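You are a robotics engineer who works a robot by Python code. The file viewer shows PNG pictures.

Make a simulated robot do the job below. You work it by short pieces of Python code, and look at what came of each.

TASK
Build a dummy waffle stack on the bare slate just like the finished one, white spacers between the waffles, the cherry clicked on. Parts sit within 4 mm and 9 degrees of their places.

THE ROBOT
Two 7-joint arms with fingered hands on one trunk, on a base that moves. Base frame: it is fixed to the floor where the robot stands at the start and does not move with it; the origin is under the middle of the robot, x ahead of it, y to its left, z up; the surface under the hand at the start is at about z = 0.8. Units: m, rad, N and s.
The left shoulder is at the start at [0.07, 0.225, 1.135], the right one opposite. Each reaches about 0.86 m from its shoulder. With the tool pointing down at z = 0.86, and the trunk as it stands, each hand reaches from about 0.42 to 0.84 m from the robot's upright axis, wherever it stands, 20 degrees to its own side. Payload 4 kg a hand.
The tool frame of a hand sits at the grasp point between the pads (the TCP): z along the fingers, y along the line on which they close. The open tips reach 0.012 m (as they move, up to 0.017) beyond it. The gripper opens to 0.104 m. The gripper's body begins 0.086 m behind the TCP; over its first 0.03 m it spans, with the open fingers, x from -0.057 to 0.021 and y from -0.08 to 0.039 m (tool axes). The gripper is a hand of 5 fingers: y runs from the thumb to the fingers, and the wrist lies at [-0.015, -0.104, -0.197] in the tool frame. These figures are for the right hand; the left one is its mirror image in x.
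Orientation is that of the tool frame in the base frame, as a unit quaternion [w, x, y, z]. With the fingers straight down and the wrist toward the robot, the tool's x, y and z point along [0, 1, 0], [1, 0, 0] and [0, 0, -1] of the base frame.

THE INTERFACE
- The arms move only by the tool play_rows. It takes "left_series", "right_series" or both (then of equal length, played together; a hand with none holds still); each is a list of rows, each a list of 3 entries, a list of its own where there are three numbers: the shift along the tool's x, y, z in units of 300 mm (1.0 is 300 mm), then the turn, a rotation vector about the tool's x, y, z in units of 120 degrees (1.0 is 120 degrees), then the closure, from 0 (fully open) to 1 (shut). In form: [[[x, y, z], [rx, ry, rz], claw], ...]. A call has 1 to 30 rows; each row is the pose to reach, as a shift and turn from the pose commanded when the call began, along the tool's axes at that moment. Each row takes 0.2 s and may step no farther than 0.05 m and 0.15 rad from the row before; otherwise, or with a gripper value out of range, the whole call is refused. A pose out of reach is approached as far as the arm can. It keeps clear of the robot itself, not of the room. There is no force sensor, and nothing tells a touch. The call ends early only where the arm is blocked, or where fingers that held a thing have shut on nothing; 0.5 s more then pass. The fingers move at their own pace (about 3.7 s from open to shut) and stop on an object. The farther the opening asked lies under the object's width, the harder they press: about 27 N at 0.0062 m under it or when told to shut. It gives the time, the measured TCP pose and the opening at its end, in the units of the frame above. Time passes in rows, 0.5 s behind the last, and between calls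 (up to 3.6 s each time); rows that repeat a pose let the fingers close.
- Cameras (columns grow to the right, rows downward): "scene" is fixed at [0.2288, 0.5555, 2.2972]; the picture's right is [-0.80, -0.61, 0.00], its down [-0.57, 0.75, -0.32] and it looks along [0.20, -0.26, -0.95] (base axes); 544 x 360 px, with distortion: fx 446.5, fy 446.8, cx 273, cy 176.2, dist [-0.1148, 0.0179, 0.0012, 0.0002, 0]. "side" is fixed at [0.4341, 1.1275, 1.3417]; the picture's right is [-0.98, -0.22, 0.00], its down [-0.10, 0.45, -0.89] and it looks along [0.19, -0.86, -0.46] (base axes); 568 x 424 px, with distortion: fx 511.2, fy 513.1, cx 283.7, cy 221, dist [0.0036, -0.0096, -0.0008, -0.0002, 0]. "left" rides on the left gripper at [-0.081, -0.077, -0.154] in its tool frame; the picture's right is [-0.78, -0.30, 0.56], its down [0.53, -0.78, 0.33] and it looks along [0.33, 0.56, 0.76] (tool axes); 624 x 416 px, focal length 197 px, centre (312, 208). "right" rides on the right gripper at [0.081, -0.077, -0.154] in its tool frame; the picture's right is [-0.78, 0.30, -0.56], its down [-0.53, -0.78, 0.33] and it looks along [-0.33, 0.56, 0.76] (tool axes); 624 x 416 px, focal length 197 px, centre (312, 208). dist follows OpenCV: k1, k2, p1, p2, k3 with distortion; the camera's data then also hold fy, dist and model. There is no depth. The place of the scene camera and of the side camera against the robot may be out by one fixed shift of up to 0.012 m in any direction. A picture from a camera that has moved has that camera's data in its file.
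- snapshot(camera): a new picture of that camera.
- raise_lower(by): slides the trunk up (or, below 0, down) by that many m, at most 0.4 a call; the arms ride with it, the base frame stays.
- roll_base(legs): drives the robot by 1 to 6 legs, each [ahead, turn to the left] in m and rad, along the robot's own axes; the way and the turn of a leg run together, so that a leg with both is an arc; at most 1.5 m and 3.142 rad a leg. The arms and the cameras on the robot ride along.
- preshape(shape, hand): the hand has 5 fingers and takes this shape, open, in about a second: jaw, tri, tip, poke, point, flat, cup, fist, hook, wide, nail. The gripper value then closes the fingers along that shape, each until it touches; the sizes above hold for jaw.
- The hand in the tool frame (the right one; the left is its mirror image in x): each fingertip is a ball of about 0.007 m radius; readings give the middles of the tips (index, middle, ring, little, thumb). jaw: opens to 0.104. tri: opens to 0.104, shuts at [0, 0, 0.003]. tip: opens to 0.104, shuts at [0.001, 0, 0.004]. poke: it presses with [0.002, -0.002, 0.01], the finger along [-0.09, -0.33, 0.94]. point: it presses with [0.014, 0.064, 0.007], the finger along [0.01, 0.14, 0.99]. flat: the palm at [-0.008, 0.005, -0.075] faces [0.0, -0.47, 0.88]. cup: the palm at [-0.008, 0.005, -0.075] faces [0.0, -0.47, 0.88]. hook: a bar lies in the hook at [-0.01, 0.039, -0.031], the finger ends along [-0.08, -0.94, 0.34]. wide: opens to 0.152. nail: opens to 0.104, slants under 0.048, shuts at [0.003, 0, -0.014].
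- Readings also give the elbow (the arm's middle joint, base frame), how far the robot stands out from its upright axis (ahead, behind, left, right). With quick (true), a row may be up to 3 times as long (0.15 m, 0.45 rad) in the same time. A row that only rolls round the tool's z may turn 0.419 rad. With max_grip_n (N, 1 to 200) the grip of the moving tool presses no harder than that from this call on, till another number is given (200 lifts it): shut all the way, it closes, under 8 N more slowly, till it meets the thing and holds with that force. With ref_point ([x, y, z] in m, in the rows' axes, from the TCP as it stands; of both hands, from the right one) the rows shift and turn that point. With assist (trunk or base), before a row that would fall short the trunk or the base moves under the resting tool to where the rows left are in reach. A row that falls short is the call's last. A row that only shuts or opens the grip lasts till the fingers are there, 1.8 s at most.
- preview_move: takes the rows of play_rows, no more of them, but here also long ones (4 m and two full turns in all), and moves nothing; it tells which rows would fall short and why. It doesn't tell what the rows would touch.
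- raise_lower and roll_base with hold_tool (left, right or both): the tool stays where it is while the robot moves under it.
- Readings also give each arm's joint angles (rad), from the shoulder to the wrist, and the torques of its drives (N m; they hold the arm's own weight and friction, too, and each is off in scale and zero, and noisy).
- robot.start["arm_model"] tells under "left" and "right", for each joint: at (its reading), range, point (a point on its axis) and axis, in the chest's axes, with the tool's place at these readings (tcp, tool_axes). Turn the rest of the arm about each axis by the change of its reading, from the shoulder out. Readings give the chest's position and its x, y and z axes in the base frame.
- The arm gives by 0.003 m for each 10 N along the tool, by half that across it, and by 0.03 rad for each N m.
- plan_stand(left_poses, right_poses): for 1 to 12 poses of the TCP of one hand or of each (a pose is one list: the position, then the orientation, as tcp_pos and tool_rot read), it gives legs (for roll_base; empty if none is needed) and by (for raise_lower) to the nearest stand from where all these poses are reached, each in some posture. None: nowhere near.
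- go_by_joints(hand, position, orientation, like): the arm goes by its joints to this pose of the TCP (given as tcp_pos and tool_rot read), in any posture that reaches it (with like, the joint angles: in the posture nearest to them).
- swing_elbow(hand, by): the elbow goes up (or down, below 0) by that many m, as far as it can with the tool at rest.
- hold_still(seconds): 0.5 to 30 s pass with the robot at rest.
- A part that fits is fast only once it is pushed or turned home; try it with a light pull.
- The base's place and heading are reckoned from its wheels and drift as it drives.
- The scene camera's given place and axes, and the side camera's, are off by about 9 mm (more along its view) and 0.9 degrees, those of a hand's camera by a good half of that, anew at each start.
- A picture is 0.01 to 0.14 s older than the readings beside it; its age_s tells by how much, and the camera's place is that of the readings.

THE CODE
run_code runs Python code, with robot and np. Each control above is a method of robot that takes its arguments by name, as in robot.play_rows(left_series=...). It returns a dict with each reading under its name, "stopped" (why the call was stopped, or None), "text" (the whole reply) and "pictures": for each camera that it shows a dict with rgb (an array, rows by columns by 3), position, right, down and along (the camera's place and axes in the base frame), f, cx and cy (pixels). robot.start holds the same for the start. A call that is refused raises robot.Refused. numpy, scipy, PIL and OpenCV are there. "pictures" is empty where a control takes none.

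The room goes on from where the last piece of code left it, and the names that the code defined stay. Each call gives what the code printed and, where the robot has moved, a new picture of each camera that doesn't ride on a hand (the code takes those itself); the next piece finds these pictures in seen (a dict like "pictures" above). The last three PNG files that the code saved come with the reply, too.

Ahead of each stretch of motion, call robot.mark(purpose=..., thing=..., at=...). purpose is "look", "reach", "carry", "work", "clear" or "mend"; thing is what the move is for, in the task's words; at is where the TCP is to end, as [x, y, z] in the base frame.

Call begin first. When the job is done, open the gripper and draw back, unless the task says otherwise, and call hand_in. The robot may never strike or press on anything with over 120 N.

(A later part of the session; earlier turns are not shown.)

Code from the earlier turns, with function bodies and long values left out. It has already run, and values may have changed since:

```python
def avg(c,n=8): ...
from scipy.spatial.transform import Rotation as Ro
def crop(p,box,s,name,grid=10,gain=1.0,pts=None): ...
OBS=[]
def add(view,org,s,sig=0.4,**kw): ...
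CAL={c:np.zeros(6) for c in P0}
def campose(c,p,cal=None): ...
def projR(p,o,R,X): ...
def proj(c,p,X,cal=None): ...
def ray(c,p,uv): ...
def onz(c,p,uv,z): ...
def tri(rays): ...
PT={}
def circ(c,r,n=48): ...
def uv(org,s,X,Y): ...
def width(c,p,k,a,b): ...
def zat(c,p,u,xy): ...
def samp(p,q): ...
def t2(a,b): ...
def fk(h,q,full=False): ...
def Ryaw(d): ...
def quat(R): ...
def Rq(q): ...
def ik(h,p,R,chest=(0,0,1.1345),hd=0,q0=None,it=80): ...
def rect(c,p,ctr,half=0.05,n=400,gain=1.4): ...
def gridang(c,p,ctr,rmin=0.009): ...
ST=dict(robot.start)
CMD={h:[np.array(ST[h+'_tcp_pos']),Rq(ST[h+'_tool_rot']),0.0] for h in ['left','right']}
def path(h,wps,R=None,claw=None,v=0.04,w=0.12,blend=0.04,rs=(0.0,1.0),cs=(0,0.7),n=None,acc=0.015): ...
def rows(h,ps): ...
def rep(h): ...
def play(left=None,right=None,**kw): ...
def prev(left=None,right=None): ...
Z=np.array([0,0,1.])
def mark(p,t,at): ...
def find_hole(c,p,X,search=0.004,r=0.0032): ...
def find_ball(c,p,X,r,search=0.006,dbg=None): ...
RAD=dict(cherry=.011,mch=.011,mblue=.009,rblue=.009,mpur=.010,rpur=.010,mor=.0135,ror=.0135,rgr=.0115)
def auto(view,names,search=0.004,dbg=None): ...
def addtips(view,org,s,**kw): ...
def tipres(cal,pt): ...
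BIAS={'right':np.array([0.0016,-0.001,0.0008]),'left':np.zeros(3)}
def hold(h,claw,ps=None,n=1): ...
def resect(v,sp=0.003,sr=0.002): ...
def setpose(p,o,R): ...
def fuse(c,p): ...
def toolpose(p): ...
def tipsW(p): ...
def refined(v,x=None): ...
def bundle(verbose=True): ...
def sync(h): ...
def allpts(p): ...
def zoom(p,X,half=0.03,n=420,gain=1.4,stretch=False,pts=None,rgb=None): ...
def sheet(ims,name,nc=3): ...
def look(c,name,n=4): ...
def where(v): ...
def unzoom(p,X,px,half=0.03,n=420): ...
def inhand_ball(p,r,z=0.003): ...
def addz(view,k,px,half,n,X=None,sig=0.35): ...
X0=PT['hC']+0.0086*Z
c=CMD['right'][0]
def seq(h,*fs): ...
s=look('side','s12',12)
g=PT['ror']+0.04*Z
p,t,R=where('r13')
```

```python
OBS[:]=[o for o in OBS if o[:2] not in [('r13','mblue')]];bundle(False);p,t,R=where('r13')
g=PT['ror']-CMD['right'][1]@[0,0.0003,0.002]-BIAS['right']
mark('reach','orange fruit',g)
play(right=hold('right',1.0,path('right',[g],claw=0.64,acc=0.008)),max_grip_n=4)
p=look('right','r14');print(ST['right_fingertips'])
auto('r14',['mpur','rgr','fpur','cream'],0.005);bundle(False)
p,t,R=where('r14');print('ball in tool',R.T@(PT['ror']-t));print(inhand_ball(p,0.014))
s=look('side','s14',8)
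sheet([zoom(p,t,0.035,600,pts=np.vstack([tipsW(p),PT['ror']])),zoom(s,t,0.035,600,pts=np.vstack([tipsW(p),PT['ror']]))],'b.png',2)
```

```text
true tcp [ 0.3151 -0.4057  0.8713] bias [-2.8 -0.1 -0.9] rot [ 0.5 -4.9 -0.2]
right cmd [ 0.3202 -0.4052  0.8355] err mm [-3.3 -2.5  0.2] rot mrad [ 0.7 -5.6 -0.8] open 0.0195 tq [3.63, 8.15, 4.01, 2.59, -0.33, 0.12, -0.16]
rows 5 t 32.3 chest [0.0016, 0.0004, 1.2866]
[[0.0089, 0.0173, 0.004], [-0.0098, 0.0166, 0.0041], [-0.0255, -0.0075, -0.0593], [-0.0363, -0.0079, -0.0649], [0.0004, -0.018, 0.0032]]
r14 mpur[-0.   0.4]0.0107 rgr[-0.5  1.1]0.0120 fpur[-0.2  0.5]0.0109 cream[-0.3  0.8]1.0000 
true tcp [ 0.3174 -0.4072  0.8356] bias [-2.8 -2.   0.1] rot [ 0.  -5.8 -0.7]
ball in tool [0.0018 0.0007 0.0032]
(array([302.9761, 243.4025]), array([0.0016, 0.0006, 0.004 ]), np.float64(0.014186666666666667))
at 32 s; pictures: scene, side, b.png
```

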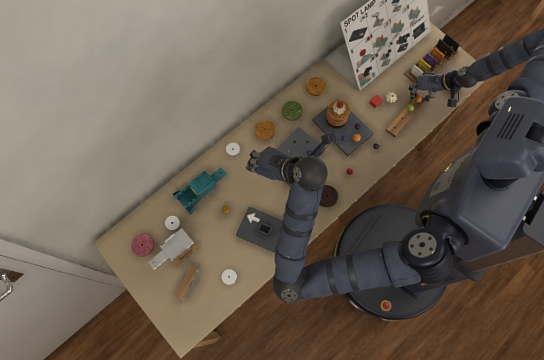

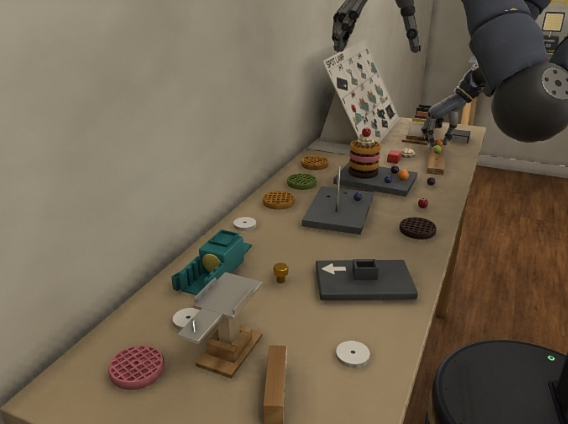

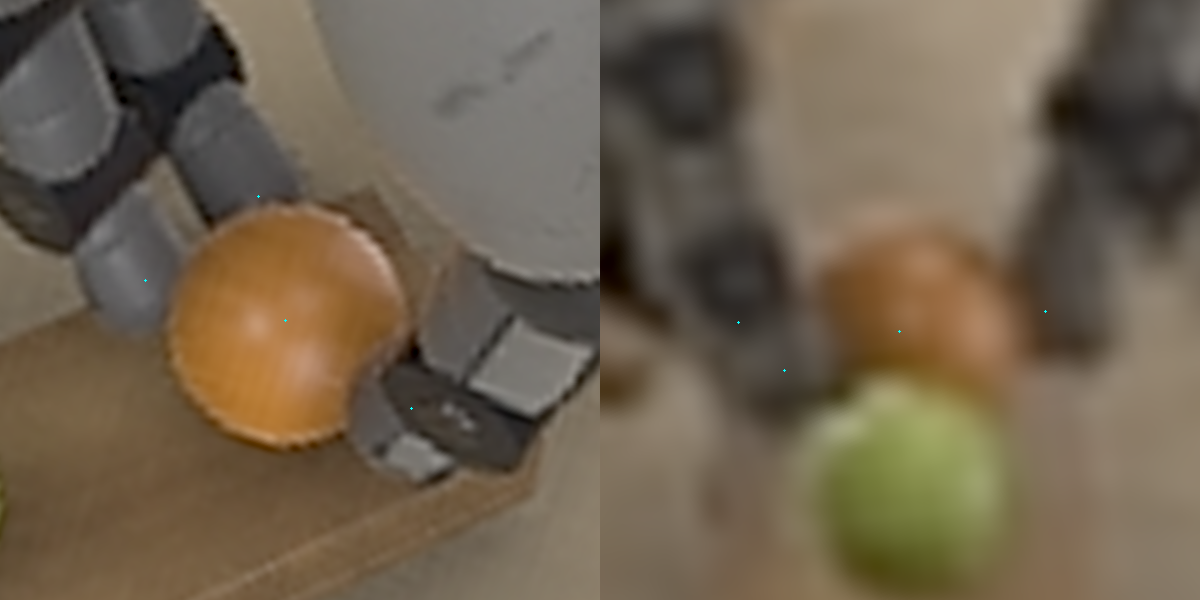

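```python
c=CMD['right'][0]
mark('carry','orange fruit',PT['hB']+0.016*Z)
ps=seq('right',lambda:path('right',[c+[0,0.001,0.012]],n=3),lambda:path('right',[[c[0],c[1],0.90],[0.385,-0.06,0.90],[*(PT['hB'][:2]+[-0.012,0]),0.895],PT['hB']+[0.0015,0.0015,0.037]],Ryaw(10),blend=0.045,acc=0.011,v=0.038))
play(right=ps)
p=look('right','r15');s=look('side','s15',16);print(ST['right_fingertips']);print(inhand_ball(p,0.014))
auto('r15',['br','sp1','mblue','g1','blue','mor','mpur'],0.005);bundle(['hB']);p,t,R=where('r15')
crop(p,(0,0,624,416),2,'a.png',20,1.3,pts=allpts(p))
X0=PT['hB']+0.018*Z;ax=np.array([PT['hB']+z*Z for z in [0,0.009,0.034]])
sheet([zoom(p,X0,0.035,600,pts=ax),zoom(s,X0,0.035,600,pts=ax)],'b.png',2)
```

```text
right cmd [ 0.5482 -0.0119  0.8569] err mm [-1.2 -0.7 -0.9] rot mrad [ 1.8 -4.1  4. ] open 0.0195 tq [14.26, -2.05, 6.04, 4.68, -0.84, 0.59, -0.15]
rows 21 t 36.9 chest [0.0017, 0.0008, 1.2873]
[[0.0072, 0.0182, 0.0037], [-0.0081, 0.0176, 0.0039], [-0.0255, -0.0061, -0.0614], [-0.0362, -0.0075, -0.0675], [-0.001, -0.0185, 0.0032]]
(array([303.0876, 244.1163]), array([0.0012, 0.    , 0.004 ]), np.float64(0.014186666666666667))
r15 sp1[-0.2  0.3]1.0000 mblue[-0.4  0.3]0.0095 g1[-0.1  0.3]0.9142 blue[-0.3  0.6]0.0093 
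left [ 0.5  8.  -5.8 -1.1  3.6 -3. ] [1.7 1.6 1.8 2.5 2.7 2.1]
right [  5.3  -1.9  -1.8 -10.9  -0.2 -11.6] [0.5 0.6 2.  1.3 1.5 1.1]
hB [ 0.5466 -0.0134  0.8199] [1.1 0.8 1.7]
rms 0.2895489627172606
true tcp [ 0.5471 -0.0124  0.8565] bias [-1.1 -0.5 -0.3] rot [ 2.7 -2.8  3.5]
at 37 s; pictures: scene, side, a.png, b.png
```

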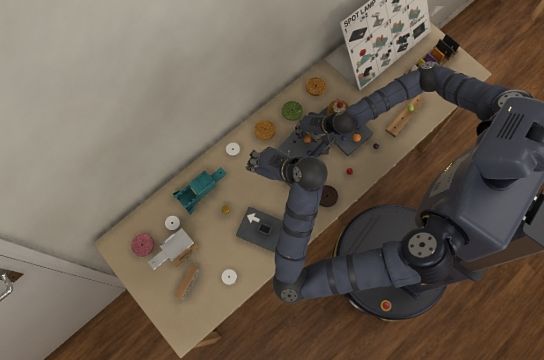

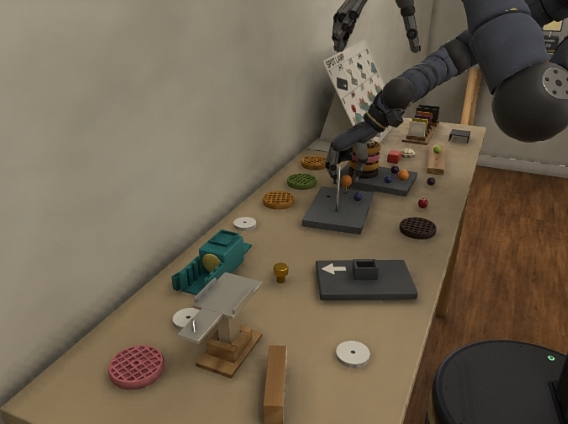

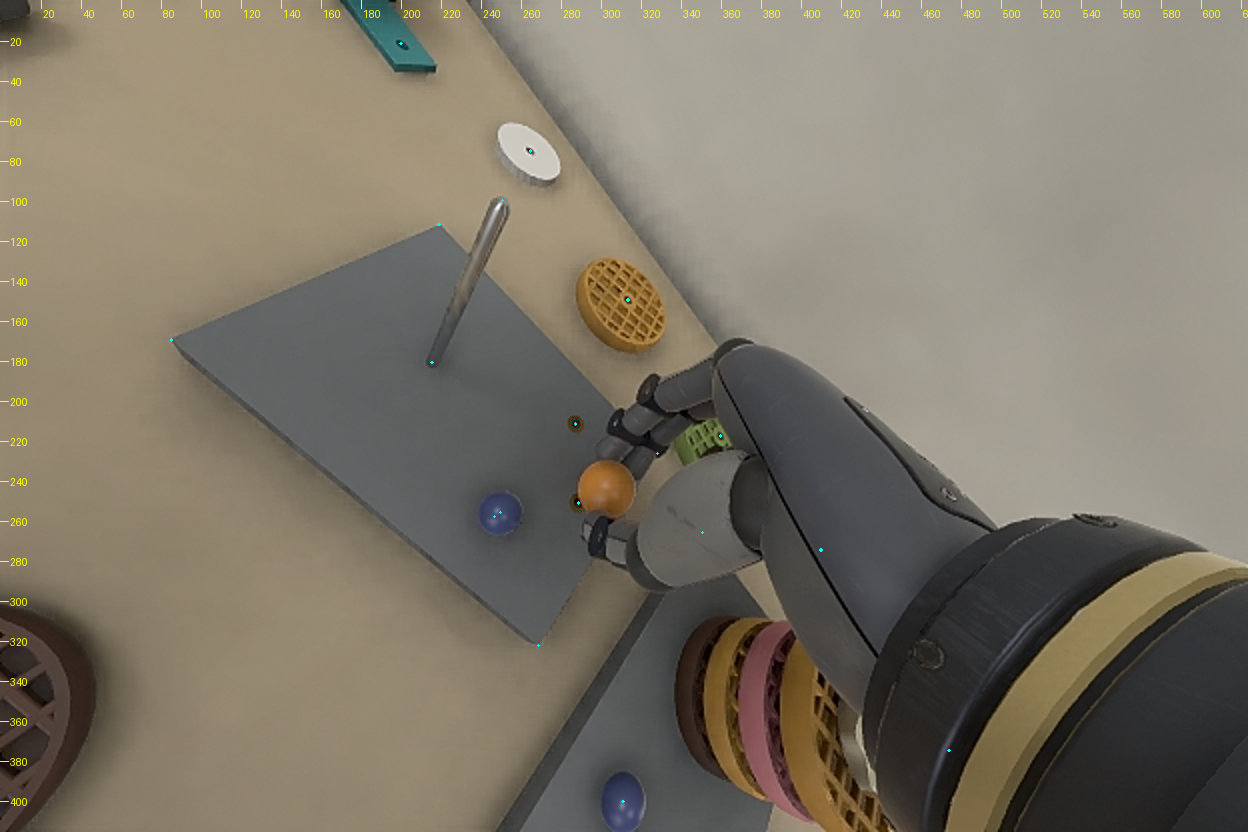

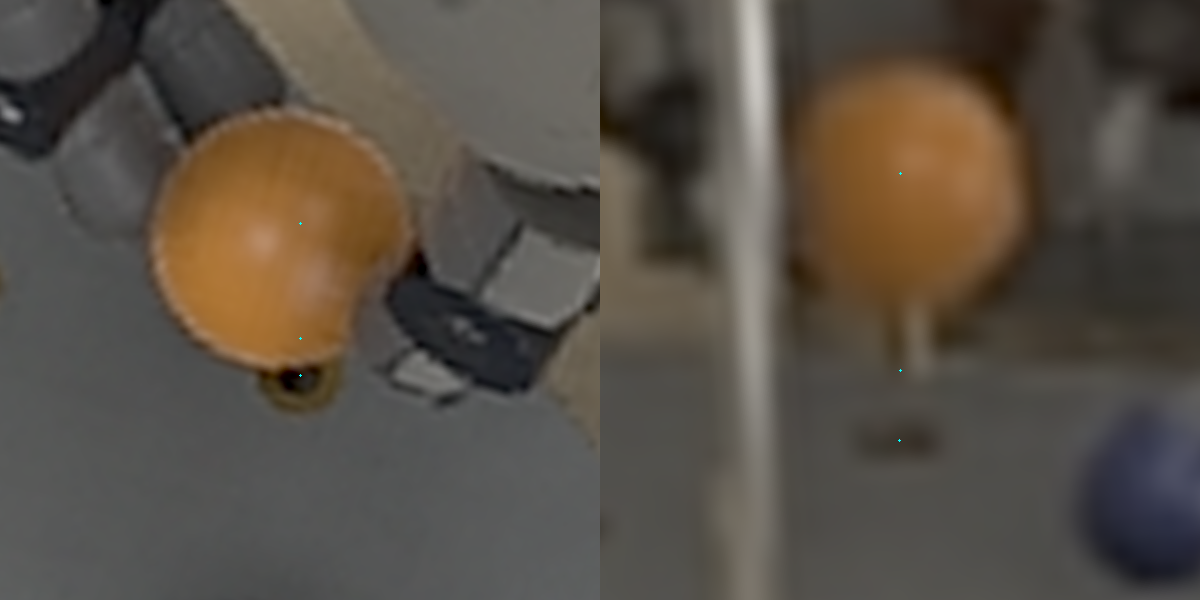

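```python
l=look('left','l15',6)
auto('r15',['hA']);auto('l15',['sp1','sp2','sp3','g1','br','cherry']);bundle(False);p,t,R=where('r15')
ub=inhand_ball(p,0.014)[0];us=unzoom(s,X0,(910,188),0.035,600)
ball=tri([ray('right',p,ub),ray('side',s,us)]);b2=onz('right',p,ub,t[2]-0.0035)
print(ball-PT['hB'],b2-PT['hB'])
off=(ball+b2)/2-PT['hB']
play(right=path('right',[CMD['right'][0]+[-off[0],-off[1],-0.004],CMD['right'][0]+[-off[0],-off[1],-(off[2]-0.0225)]],acc=0.003))
p=look('right','r16');s=look('side','s16',12);print(ST['right_fingertips']);print(inhand_ball(p,0.014))
auto('r16',['sp1','mblue','g1','blue','hA']);bundle(False);p,t,R=where('r16')
print(onz('right',p,inhand_ball(p,0.014)[0],t[2]-0.0035)-PT['hB'])
X0=PT['hB']+0.014*Z;ax=np.array([PT['hB']+z*Z for z in [0,0.023]])
sheet([zoom(p,X0,0.03,600,pts=ax),zoom(s,X0,0.03,600,pts=ax)],'b.png',2)
```

```text
r15 hA[-0.   0.2]0.8317 
l15 sp1[0.1 0.2]0.9380 sp2[-0.1  0.5]0.7297 sp3[-0.1  0.2]0.9895 g1[-0.   0.2]0.9369 br[-0.2  0. ]1.0000 cherry[-0.1 -0. ]0.0115 
true tcp [ 0.5471 -0.0124  0.8565] bias [-1.1 -0.4 -0.4] rot [ 2.7 -2.8  3.5]
[-0.001   0.0029  0.0338] [0.0001 0.0024 0.0331]
right cmd [ 0.5486 -0.0146  0.8459] err mm [-0.2 -2.8 -0.1] rot mrad [ 3.3 -5.4  2.4] open 0.0188 tq [14.09, -2.63, 5.9, 4.54, -0.8, 0.39, -0.23]
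rows 3 t 37.8 chest [0.0015, 0.0006, 1.2873]
[[0.0072, 0.0182, 0.0037], [-0.0095, 0.0172, 0.0042], [-0.0255, -0.0061, -0.0614], [-0.0362, -0.0075, -0.0675], [-0.0004, -0.0192, 0.0033]]
(array([303.0285, 244.06  ]), array([0.0012, 0.0001, 0.004 ]), np.float64(0.014186666666666667))
r16 sp1[0.1 0. ]1.0000 mblue[-0.4 -1.6]0.0092 g1[0. 0.]0.8771 blue[-0.2 -0.4]0.0093 hA[-0.1 -0.2]0.8548 
true tcp [ 0.5479 -0.0165  0.8464] bias [-0.7 -1.9  0.5] rot [ 3.  -3.6  1.9]
[ 0.0009 -0.0017  0.023 ]
at 38 s; pictures: scene, side, b.png
```

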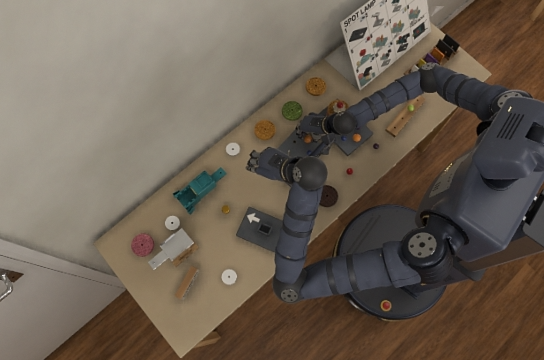

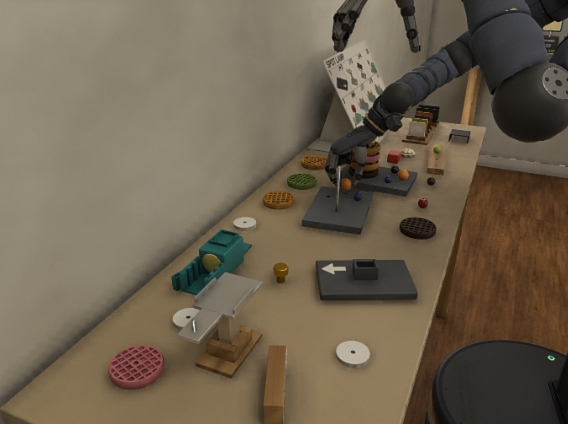

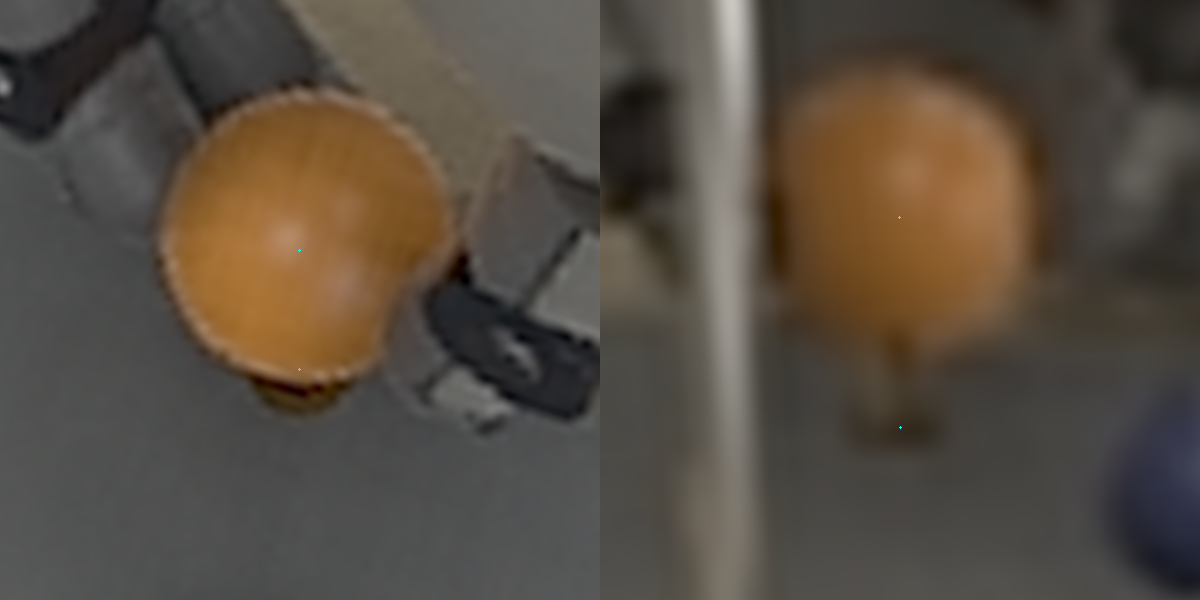

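```python
c=CMD['right'][0];R_=CMD['right'][1]
play(right=[[c+[-0.0003,0.001,-0.0005],R_,1.0],[c+[-0.0003,0.0011,-0.0025],R_,1.0],[c+[-0.0003,0.0011,-0.005],R_,1.0]])
p=look('right','r17');s=look('side','s17',12);print(ST['right_fingertips']);print(inhand_ball(p,0.014))
auto('r17',['sp1','mblue','g1','blue','hA']);bundle(False);p,t,R=where('r17')
print(onz('right',p,inhand_ball(p,0.014)[0],t[2]-0.0035)-PT['hB'])
X0=PT['hB']+0.014*Z;ax=np.array([PT['hB']+z*Z for z in [0,0.018]])
sheet([zoom(p,X0,0.03,600,pts=ax),zoom(s,X0,0.03,600,pts=ax)],'b.png',2)
```

```text
right cmd [ 0.5483 -0.0135  0.8409] err mm [ 0.7 -1.1 -0. ] rot mrad [ 1.8 -4.1  2.4] open 0.0201 tq [13.94, -2.97, 5.77, 4.57, -0.83, 0.56, -0.15]
rows 3 t 38.8 chest [0.0017, 0.0006, 1.2873]
[[0.0072, 0.0182, 0.0037], [-0.0095, 0.0172, 0.0042], [-0.0255, -0.0061, -0.0614], [-0.0362, -0.0075, -0.0675], [-0.0004, -0.0192, 0.0033]]
(array([302.9148, 243.9992]), array([0.0014, 0.0001, 0.0041]), np.float64(0.014186666666666667))
r17 sp1[0.4 0. ]0.8569 mblue[ 0.6 -0.5]0.0093 g1[0.5 0. ]0.8738 blue[ 1.5 -0.3]0.0098 hA[ 0.5 -0.2]1.0000 
true tcp [ 0.5479 -0.0143  0.8404] bias [-0.4 -0.8 -0.5] rot [ 1.9 -3.1  1.6]
[0.0008 0.0007 0.017 ]
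at 39 s; pictures: scene, side, b.png
```

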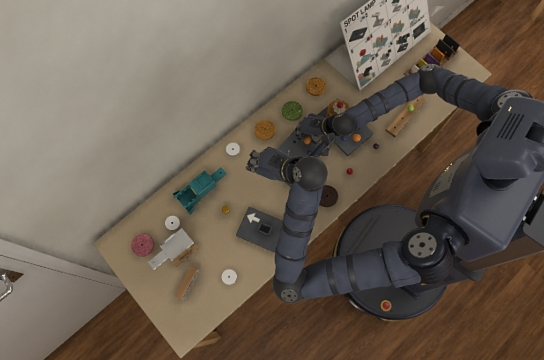

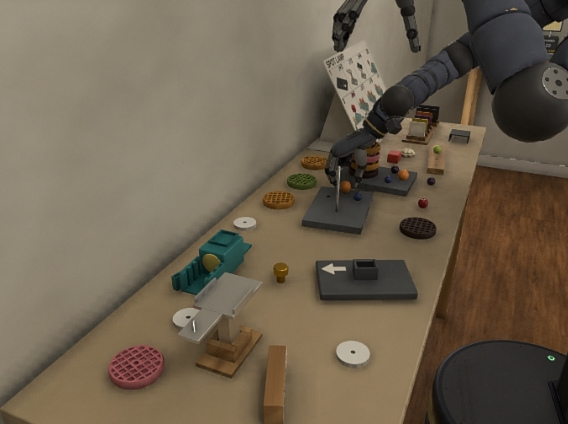

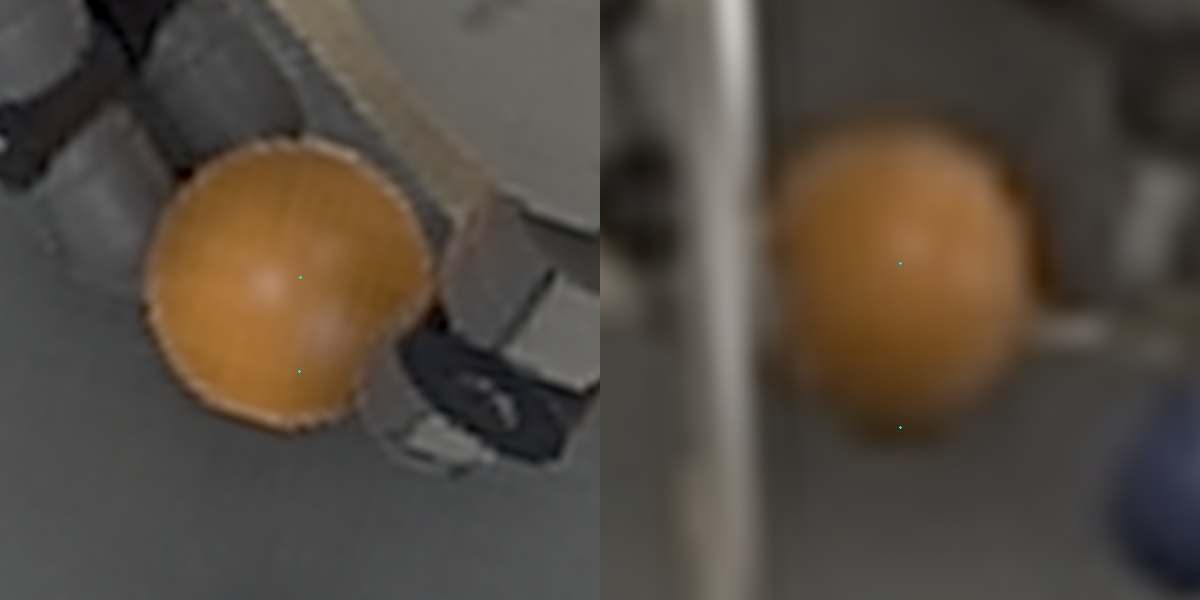

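```python
c=CMD['right'][0]+[-0.0003,-0.0003,-0.004]
play(right=path('right',[c],n=2))
mark('clear','orange fruit',c+0.14*Z)
g=np.array([*PT['g2'][:2],0.99])+[-0.015,0.01,0]
ps=seq('right',lambda:hold('right',0.63),lambda:path('right',[[c[0],c[1],0.90],[0.60,-0.05,0.99],g],Ryaw(-20),0.15,rs=(0.3,1),cs=(0.2,1),blend=0.05))
prev(right=ps)
play(right=ps)
p=look('right','r18');s=look('side','s18',12)
PT['orange']=PT['hB']+0.013*Z;RAD['orange']=0.014
auto('r18',['sp1','g1','gr','g2','blue','orange','hA','mch','mblue','mor','mpur','cherry']);auto('s18',['orange']);bundle(['orange','mor','hB','fpur','g2']);p,t,R=where('r18')
crop(p,(0,0,624,416),2,'a.png',20,1.3,pts=allpts(p))
p6=refined('r6');p13=refined('r13')
sheet([zoom(q,PT['fpur']) for q in [p6,p13,refined('r7')]],'b.png')
def Ry(d): return Ro.from_euler('y',d,degrees=True).as_matrix()
Rp=Ryaw(6.3)@Ry(-18)
prev(left=path('left',[[0.42,0.0,1.0],PT['fpur']-Rp[:,2]*0.08,PT['fpur']],Rp,0.68,rs=(0,0.8),blend=0.08))
```

```text
right cmd [ 0.548  -0.0138  0.8369] err mm [-0.1 -1.1 -1.4] rot mrad [ 2.  -6.9  2.4] open 0.0186 tq [14.12, -2.4, 5.67, 4.9, -0.85, 0.62, -0.15]
rows 2 t 39.7 chest [0.0015, 0.0008, 1.2873]
11 every row is in reach
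right fingertips at the last pose, as now bent (base frame): [[0.661, -0.213, 0.987], [0.654, -0.228, 0.987], [0.627, -0.235, 1.053], [0.622, -0.245, 1.059], [0.623, -0.208, 0.988]]
right cmd [ 0.6429 -0.2123  0.99  ] err mm [-1.6  0.8  1.8] rot mrad [ 4.4  0.7 -1.9] open 0.0882 tq [15.56, 0.56, 6.69, 3.15, -0.71, 0.56, -0.21]
rows 11 t 43.4 chest [0.0017, 0.0007, 1.2863]
r18 g1[ 0.  -1.1]0.9558 gr[-0.1 -0.5]1.0000 g2[-0.1 -0.4]0.9268 orange[ 0.  -1.6]0.0140 mch[-0.  -0.1]0.0118 
s18 orange[-0.3  0.2]0.0145 
left [ 0.8  7.7 -5.7 -0.5  3.3 -2.7] [1.6 1.5 1.6 2.3 2.4 1.8]
right [  5.2  -1.8  -1.3 -10.9   0.3 -11.6] [0.4 0.5 1.7 1.2 1.4 1. ]
fpur [ 0.3411 -0.1541  0.812 ] [0.9 0.7 1.5]
g2 [ 0.6583 -0.2225  0.8152] [1.  0.9 1.5]
hB [ 0.547  -0.0136  0.8195] [0.9 0.7 1.5]
mor [ 0.4129 -0.1301  0.8325] [0.9 0.7 1.5]
orange [ 0.5477 -0.0134  0.8319] [0.9 0.8 1.7]
rms 0.29719450590950547
true tcp [ 0.6411 -0.212   0.9918] bias [-1.8  0.3  1.8] rot [ 3.6  1.1 -1.3]
17 every row is in reach
left fingertips at the last pose, as now bent (base frame): [[0.4, -0.154, 0.81], [0.4, -0.138, 0.804], [0.399, -0.12, 0.803], [0.394, -0.101, 0.816], [0.284, -0.161, 0.809]]
at 43 s; pictures: scene, side, a.png, b.png
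```

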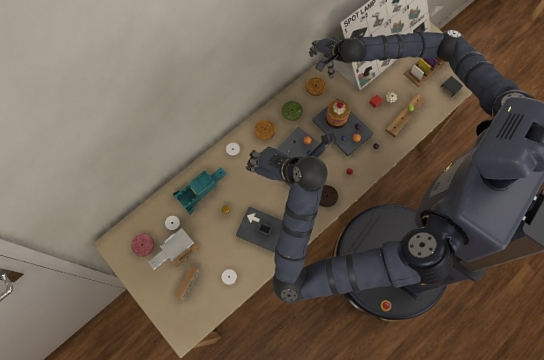

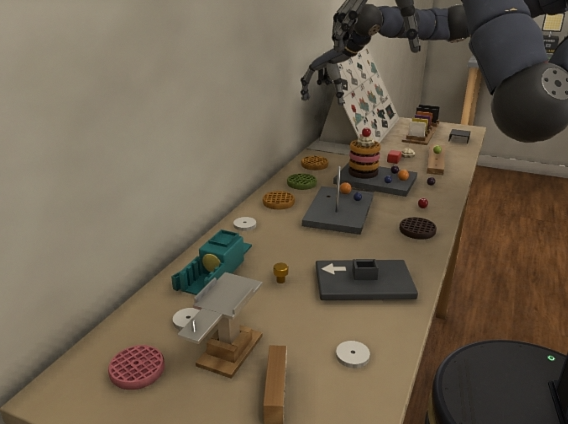

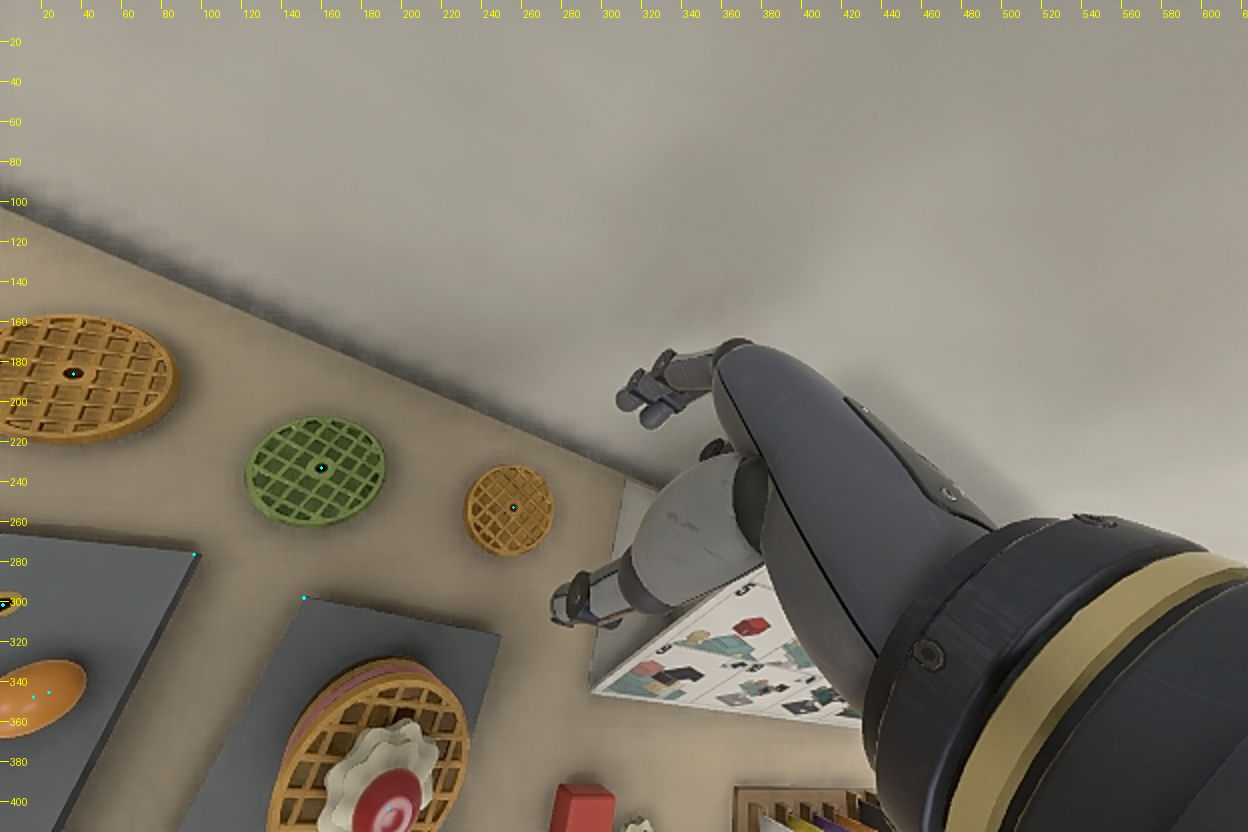

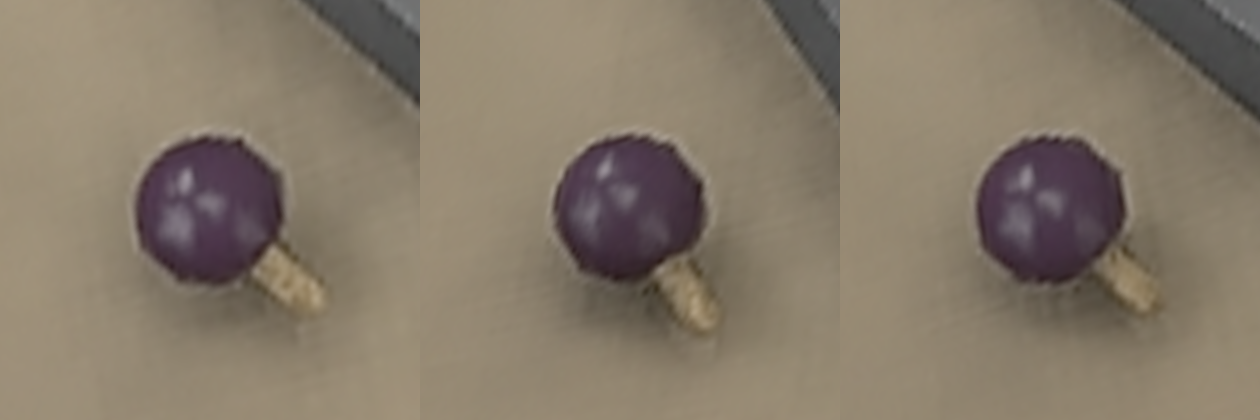

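```python
add('r5',(0,0),2,0.6,m3=(650,645),m2=(536,489));add('r13',(0,0),2,0.6,m3=(361,170))
def Rx(d): return Ro.from_euler('x',d,degrees=True).as_matrix()
Rp=Ryaw(6.3)@Ry(-18)@Rx(-3);print(Rp)
g=PT['fpur']+0.045*Z+[-0.003,0,0]
mark('mend','purple fruit',g)
ST.update(robot.preshape(shape='tri',hand='left'))
play(left=path('left',[[0.41,-0.01,1.0],g+[0,0.005,0.04],g],Rp,0.77,rs=(0,0.8),cs=(0,0.8),blend=0.08))
p=look('left','l19');print(ST['left_fingertips'],ST['left_joint angles'])
crop(p,(0,0,624,416),2,'a.png',20,1.3,pts=allpts(p))
crop(p,(264,190,384,310),9,'b.png',10,1.5,pts=proj('left',p,tipsW(p)))
```

```text
[[-0.1044  0.9908  0.0859]
 [ 0.9453  0.1257 -0.301 ]
 [-0.309   0.0498 -0.9498]]
left cmd [ 0.3381 -0.1541  0.857 ] err mm [ 1.7  0.7 -1.5] rot mrad [ 1.5 -4.7  0. ] open 0.0241 tq [8.45, -4.33, 3.11, 4.07, -0.73, 0.27, -0.04]
rows 16 t 47.9 chest [0.0015, 0.0005, 1.2868]
[[-0.0094, 0.0188, 0.0036], [0.0078, 0.0189, 0.0041], [0.0246, -0.007, -0.0544], [0.0365, -0.0083, -0.0622], [-0.0002, -0.0195, 0.0027]] [0.585, 0.028, -1.623, 1.784, -0.166, -1.595, 1.878]
at 48 s; pictures: scene, side, a.png, b.png
```

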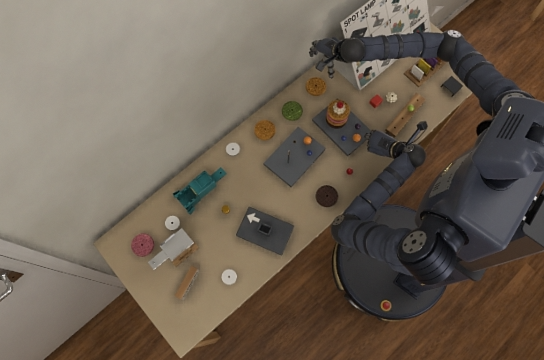

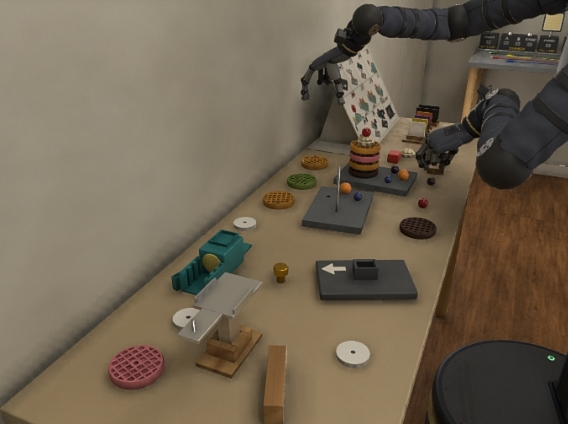

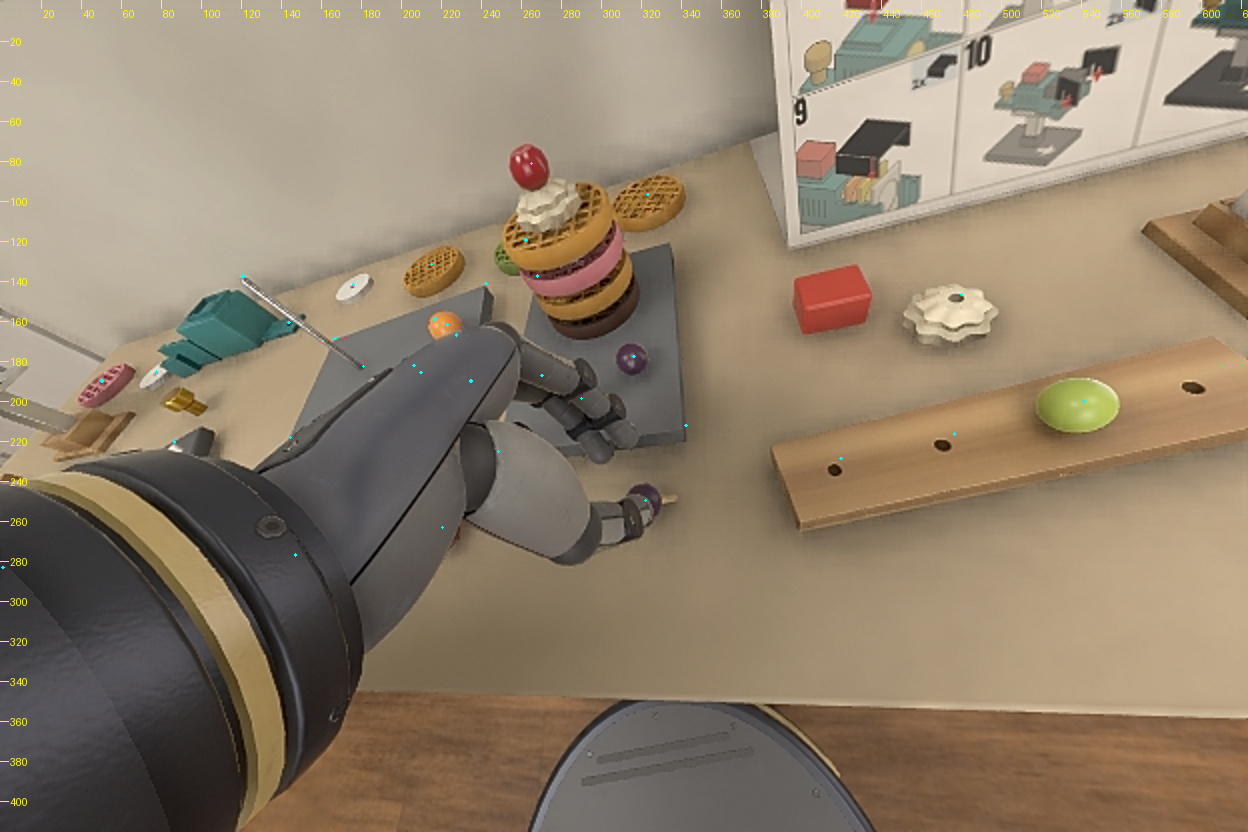

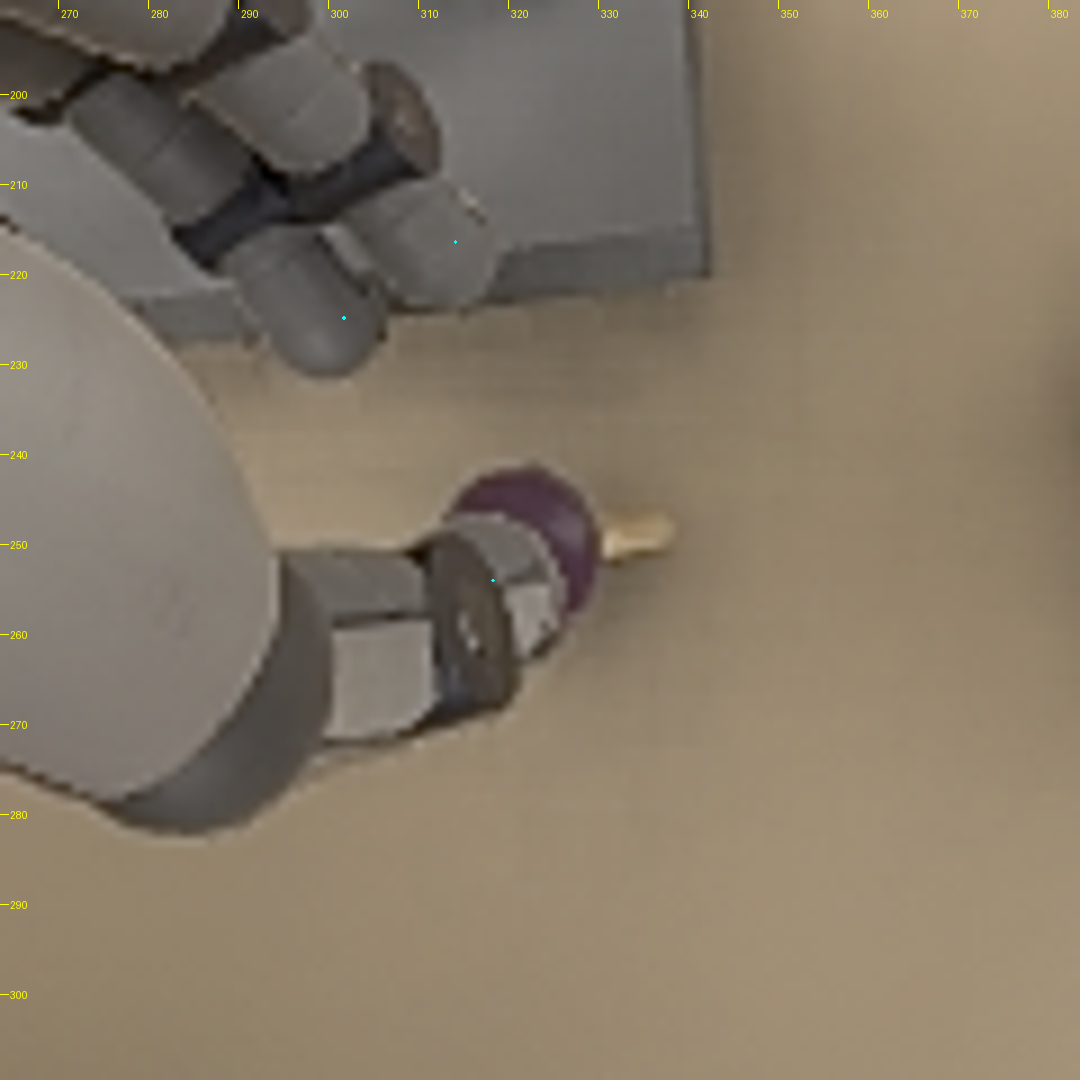

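```python
addtips('l19',(264,190),9,i=(440,251),m=(328,321),t=(483,590))
addtips('left0',(200,160),5,i=(503,153),m=(450,198))
add('l19',(264,190),9,0.5,fpur=(520,546),m3=(700,224))
add('l19',(0,0),2,0.6,pt=(243,278),pb=(362,367))
dbg=[];auto('l19',['mch','mpur','rgr','cream','sp1'],0.005,dbg)
for k,f in [('kp','rpur'),('kb','rblue'),('ko','ror')]: PT[k]=np.array([*PT[f][:2],0.8195])
auto('l19',['kp','kb','ko'],0.006);auto('r13',['kp','kb']);auto('r14',['kp','kb']);auto('r6',['kp']);auto('r5',['kp']);auto('r4',['kp'])
bundle(['fpur','m2','m3','hA','pt','br','sp1','sp3']);print(tipres(CAL,PT).reshape(-1,2)*0.7)
p,t,R=where('l19')
PEG=tri([ray('left',p,uv((264,190),9,675,529)),ray('right',refined('r13'),unzoom(p13,PT['fpur'],(711,329))),ray('right',refined('r6'),unzoom(p6,PT['fpur'],(324,306)))]);d=PEG-PT['fpur'];print(PEG,d,np.linalg.norm(d),np.degrees(np.arctan2(d[1],d[0])),np.degrees(np.arcsin(d[2]/np.linalg.norm(d))))
```

```text
l19 mch[-0.9  2.6]0.0117 mpur[-1.2  1.3]0.0104 rgr[-4.5  1.8]0.0122 cream[-2.7  1.8]0.9289 sp1[-0.7  1.1]0.7686 
l19 kp[-1.9  2. ]0.9410 kb[-3.2  2.1]0.9351 ko[-5.3  2. ]0.9369 
r13 kp[-0.6  0.3]0.9638 kb[-0.7 -0.2]0.9556 
r14 kp[-1.   1.3]0.9333 kb[-1.   0.7]0.9517 
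r6 kp[-0.3  0.6]0.9814 
r5 kp[-0.4 -3.7]0.9701 
r4 kp[-1.1  0. ]0.9342 
left [ 2.   7.  -4.8 -0.9  3.7 -2.1] [0.5 0.5 1.  1.8 1.4 1.1]
right [  5.1  -1.5   0.3 -11.3  -0.1 -11.5] [0.4 0.4 0.9 1.1 1.3 0.9]
br [0.375  0.1054 0.8136] [0.6 0.4 1. ]
fpur [ 0.3416 -0.1548  0.811 ] [0.6 0.5 0.9]
hA [0.5847 0.0137 0.8178] [0.7 0.5 1. ]
m2 [ 0.4006 -0.0613  0.8175] [1.2 1.2 1. ]
m3 [ 0.3765 -0.1887  0.8174] [0.8 0.7 1. ]
pt [0.5547 0.0905 0.9271] [0.8 0.5 1. ]
sp1 [0.747  0.1675 0.8078] [1.  0.6 1. ]
sp3 [0.47   0.5273 0.8079] [1.  1.  1.1]
rms 0.45305926256087997
big ('r5', 'm3') [1.5082 1.5367]
big ('r5', 'm2') [ 2.6515 -0.7188]
big ('r13', 'm3') [ 1.4214 -0.9529]
[[ 0.5396 -0.6056]
 [ 0.1655  0.0199]
 [ 0.2013  0.5004]
 [-0.4283 -0.5005]
 [ 0.4852 -0.3105]
 [ 0.4873  0.3887]
 [-0.2624 -0.1232]
 [-0.1828  0.6151]
 [-0.4467 -0.1467]]
true tcp [ 0.3397 -0.1545  0.8561] bias [ 1.6 -0.4 -0.9] rot [ 0.3 -3.6 -2.2]
[ 0.3427 -0.1746  0.8033] [ 0.0011 -0.0197 -0.0077] 0.021207617585714152 -86.73676785910102 -21.296559605405598
at 48 s; pictures: none, as the robot has not moved
```

```python
OBS[:]=[o for o in OBS if o[:2] not in [('r5','m3'),('r5','m2'),('r13','m3')]];bundle(False);p,t,R=where('l19')
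g=PT['fpur']-Rp@[0,0.0015,0.0022]-BIAS['left']
mark('mend','purple fruit',g)
play(left=hold('left',1.0,path('left',[g],acc=0.007)),max_grip_n=4)
p=look('left','l20');s=look('side','s20',8);print(ST['left_fingertips'])
auto('l20',['mch','mpur','rgr','cream','kp','kb','ko'],0.005);bundle(False)
p,t,R=where('l20');print('ball in tool',R.T@(PT['fpur']-t));print(inhand_ball(p,0.0105))
sheet([zoom(p,t,0.035,600,pts=np.vstack([tipsW(p),PT['fpur'],PEG])),zoom(s,t,0.05,600,pts=np.vstack([tipsW(p),PT['fpur']]))],'b.png',2)
```

```text
true tcp [ 0.3398 -0.1544  0.8561] bias [ 1.7 -0.3 -0.9] rot [ 0.5 -3.7 -2.2]
left cmd [ 0.3383 -0.1538  0.8137] err mm [ 1.3 -0.5  0.2] rot mrad [ 1.7 -7.9 -2.3] open 0.0146 tq [7.19, -4.26, 2.55, 3.08, -0.06, 0.11, -0.06]
rows 6 t 50.6 chest [0.0014, 0.0007, 1.2865]
[[-0.0089, 0.0142, 0.0051], [0.0077, 0.0159, 0.0033], [0.0242, -0.0069, -0.0597], [0.0363, -0.0081, -0.0658], [-0.0004, -0.0155, 0.0035]]
l20 mch[0.9 1.3]0.0117 mpur[0.4 0.6]0.0106 rgr[-0.7  2. ]0.0120 cream[-0.3  1.7]0.9161 kp[0.3 1.2]0.8893 kb[-0.2  1.3]0.8794 
true tcp [ 0.3398 -0.1542  0.8145] bias [ 1.5 -0.4  0.8] rot [ 0.8 -8.8 -1.9]
ball in tool [0.0006 0.0016 0.0041]
(array([310.0893, 236.0184]), array([0.0002, 0.0014, 0.0027]), np.float64(0.01029))
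at 51 s; pictures: scene, side, b.png
```

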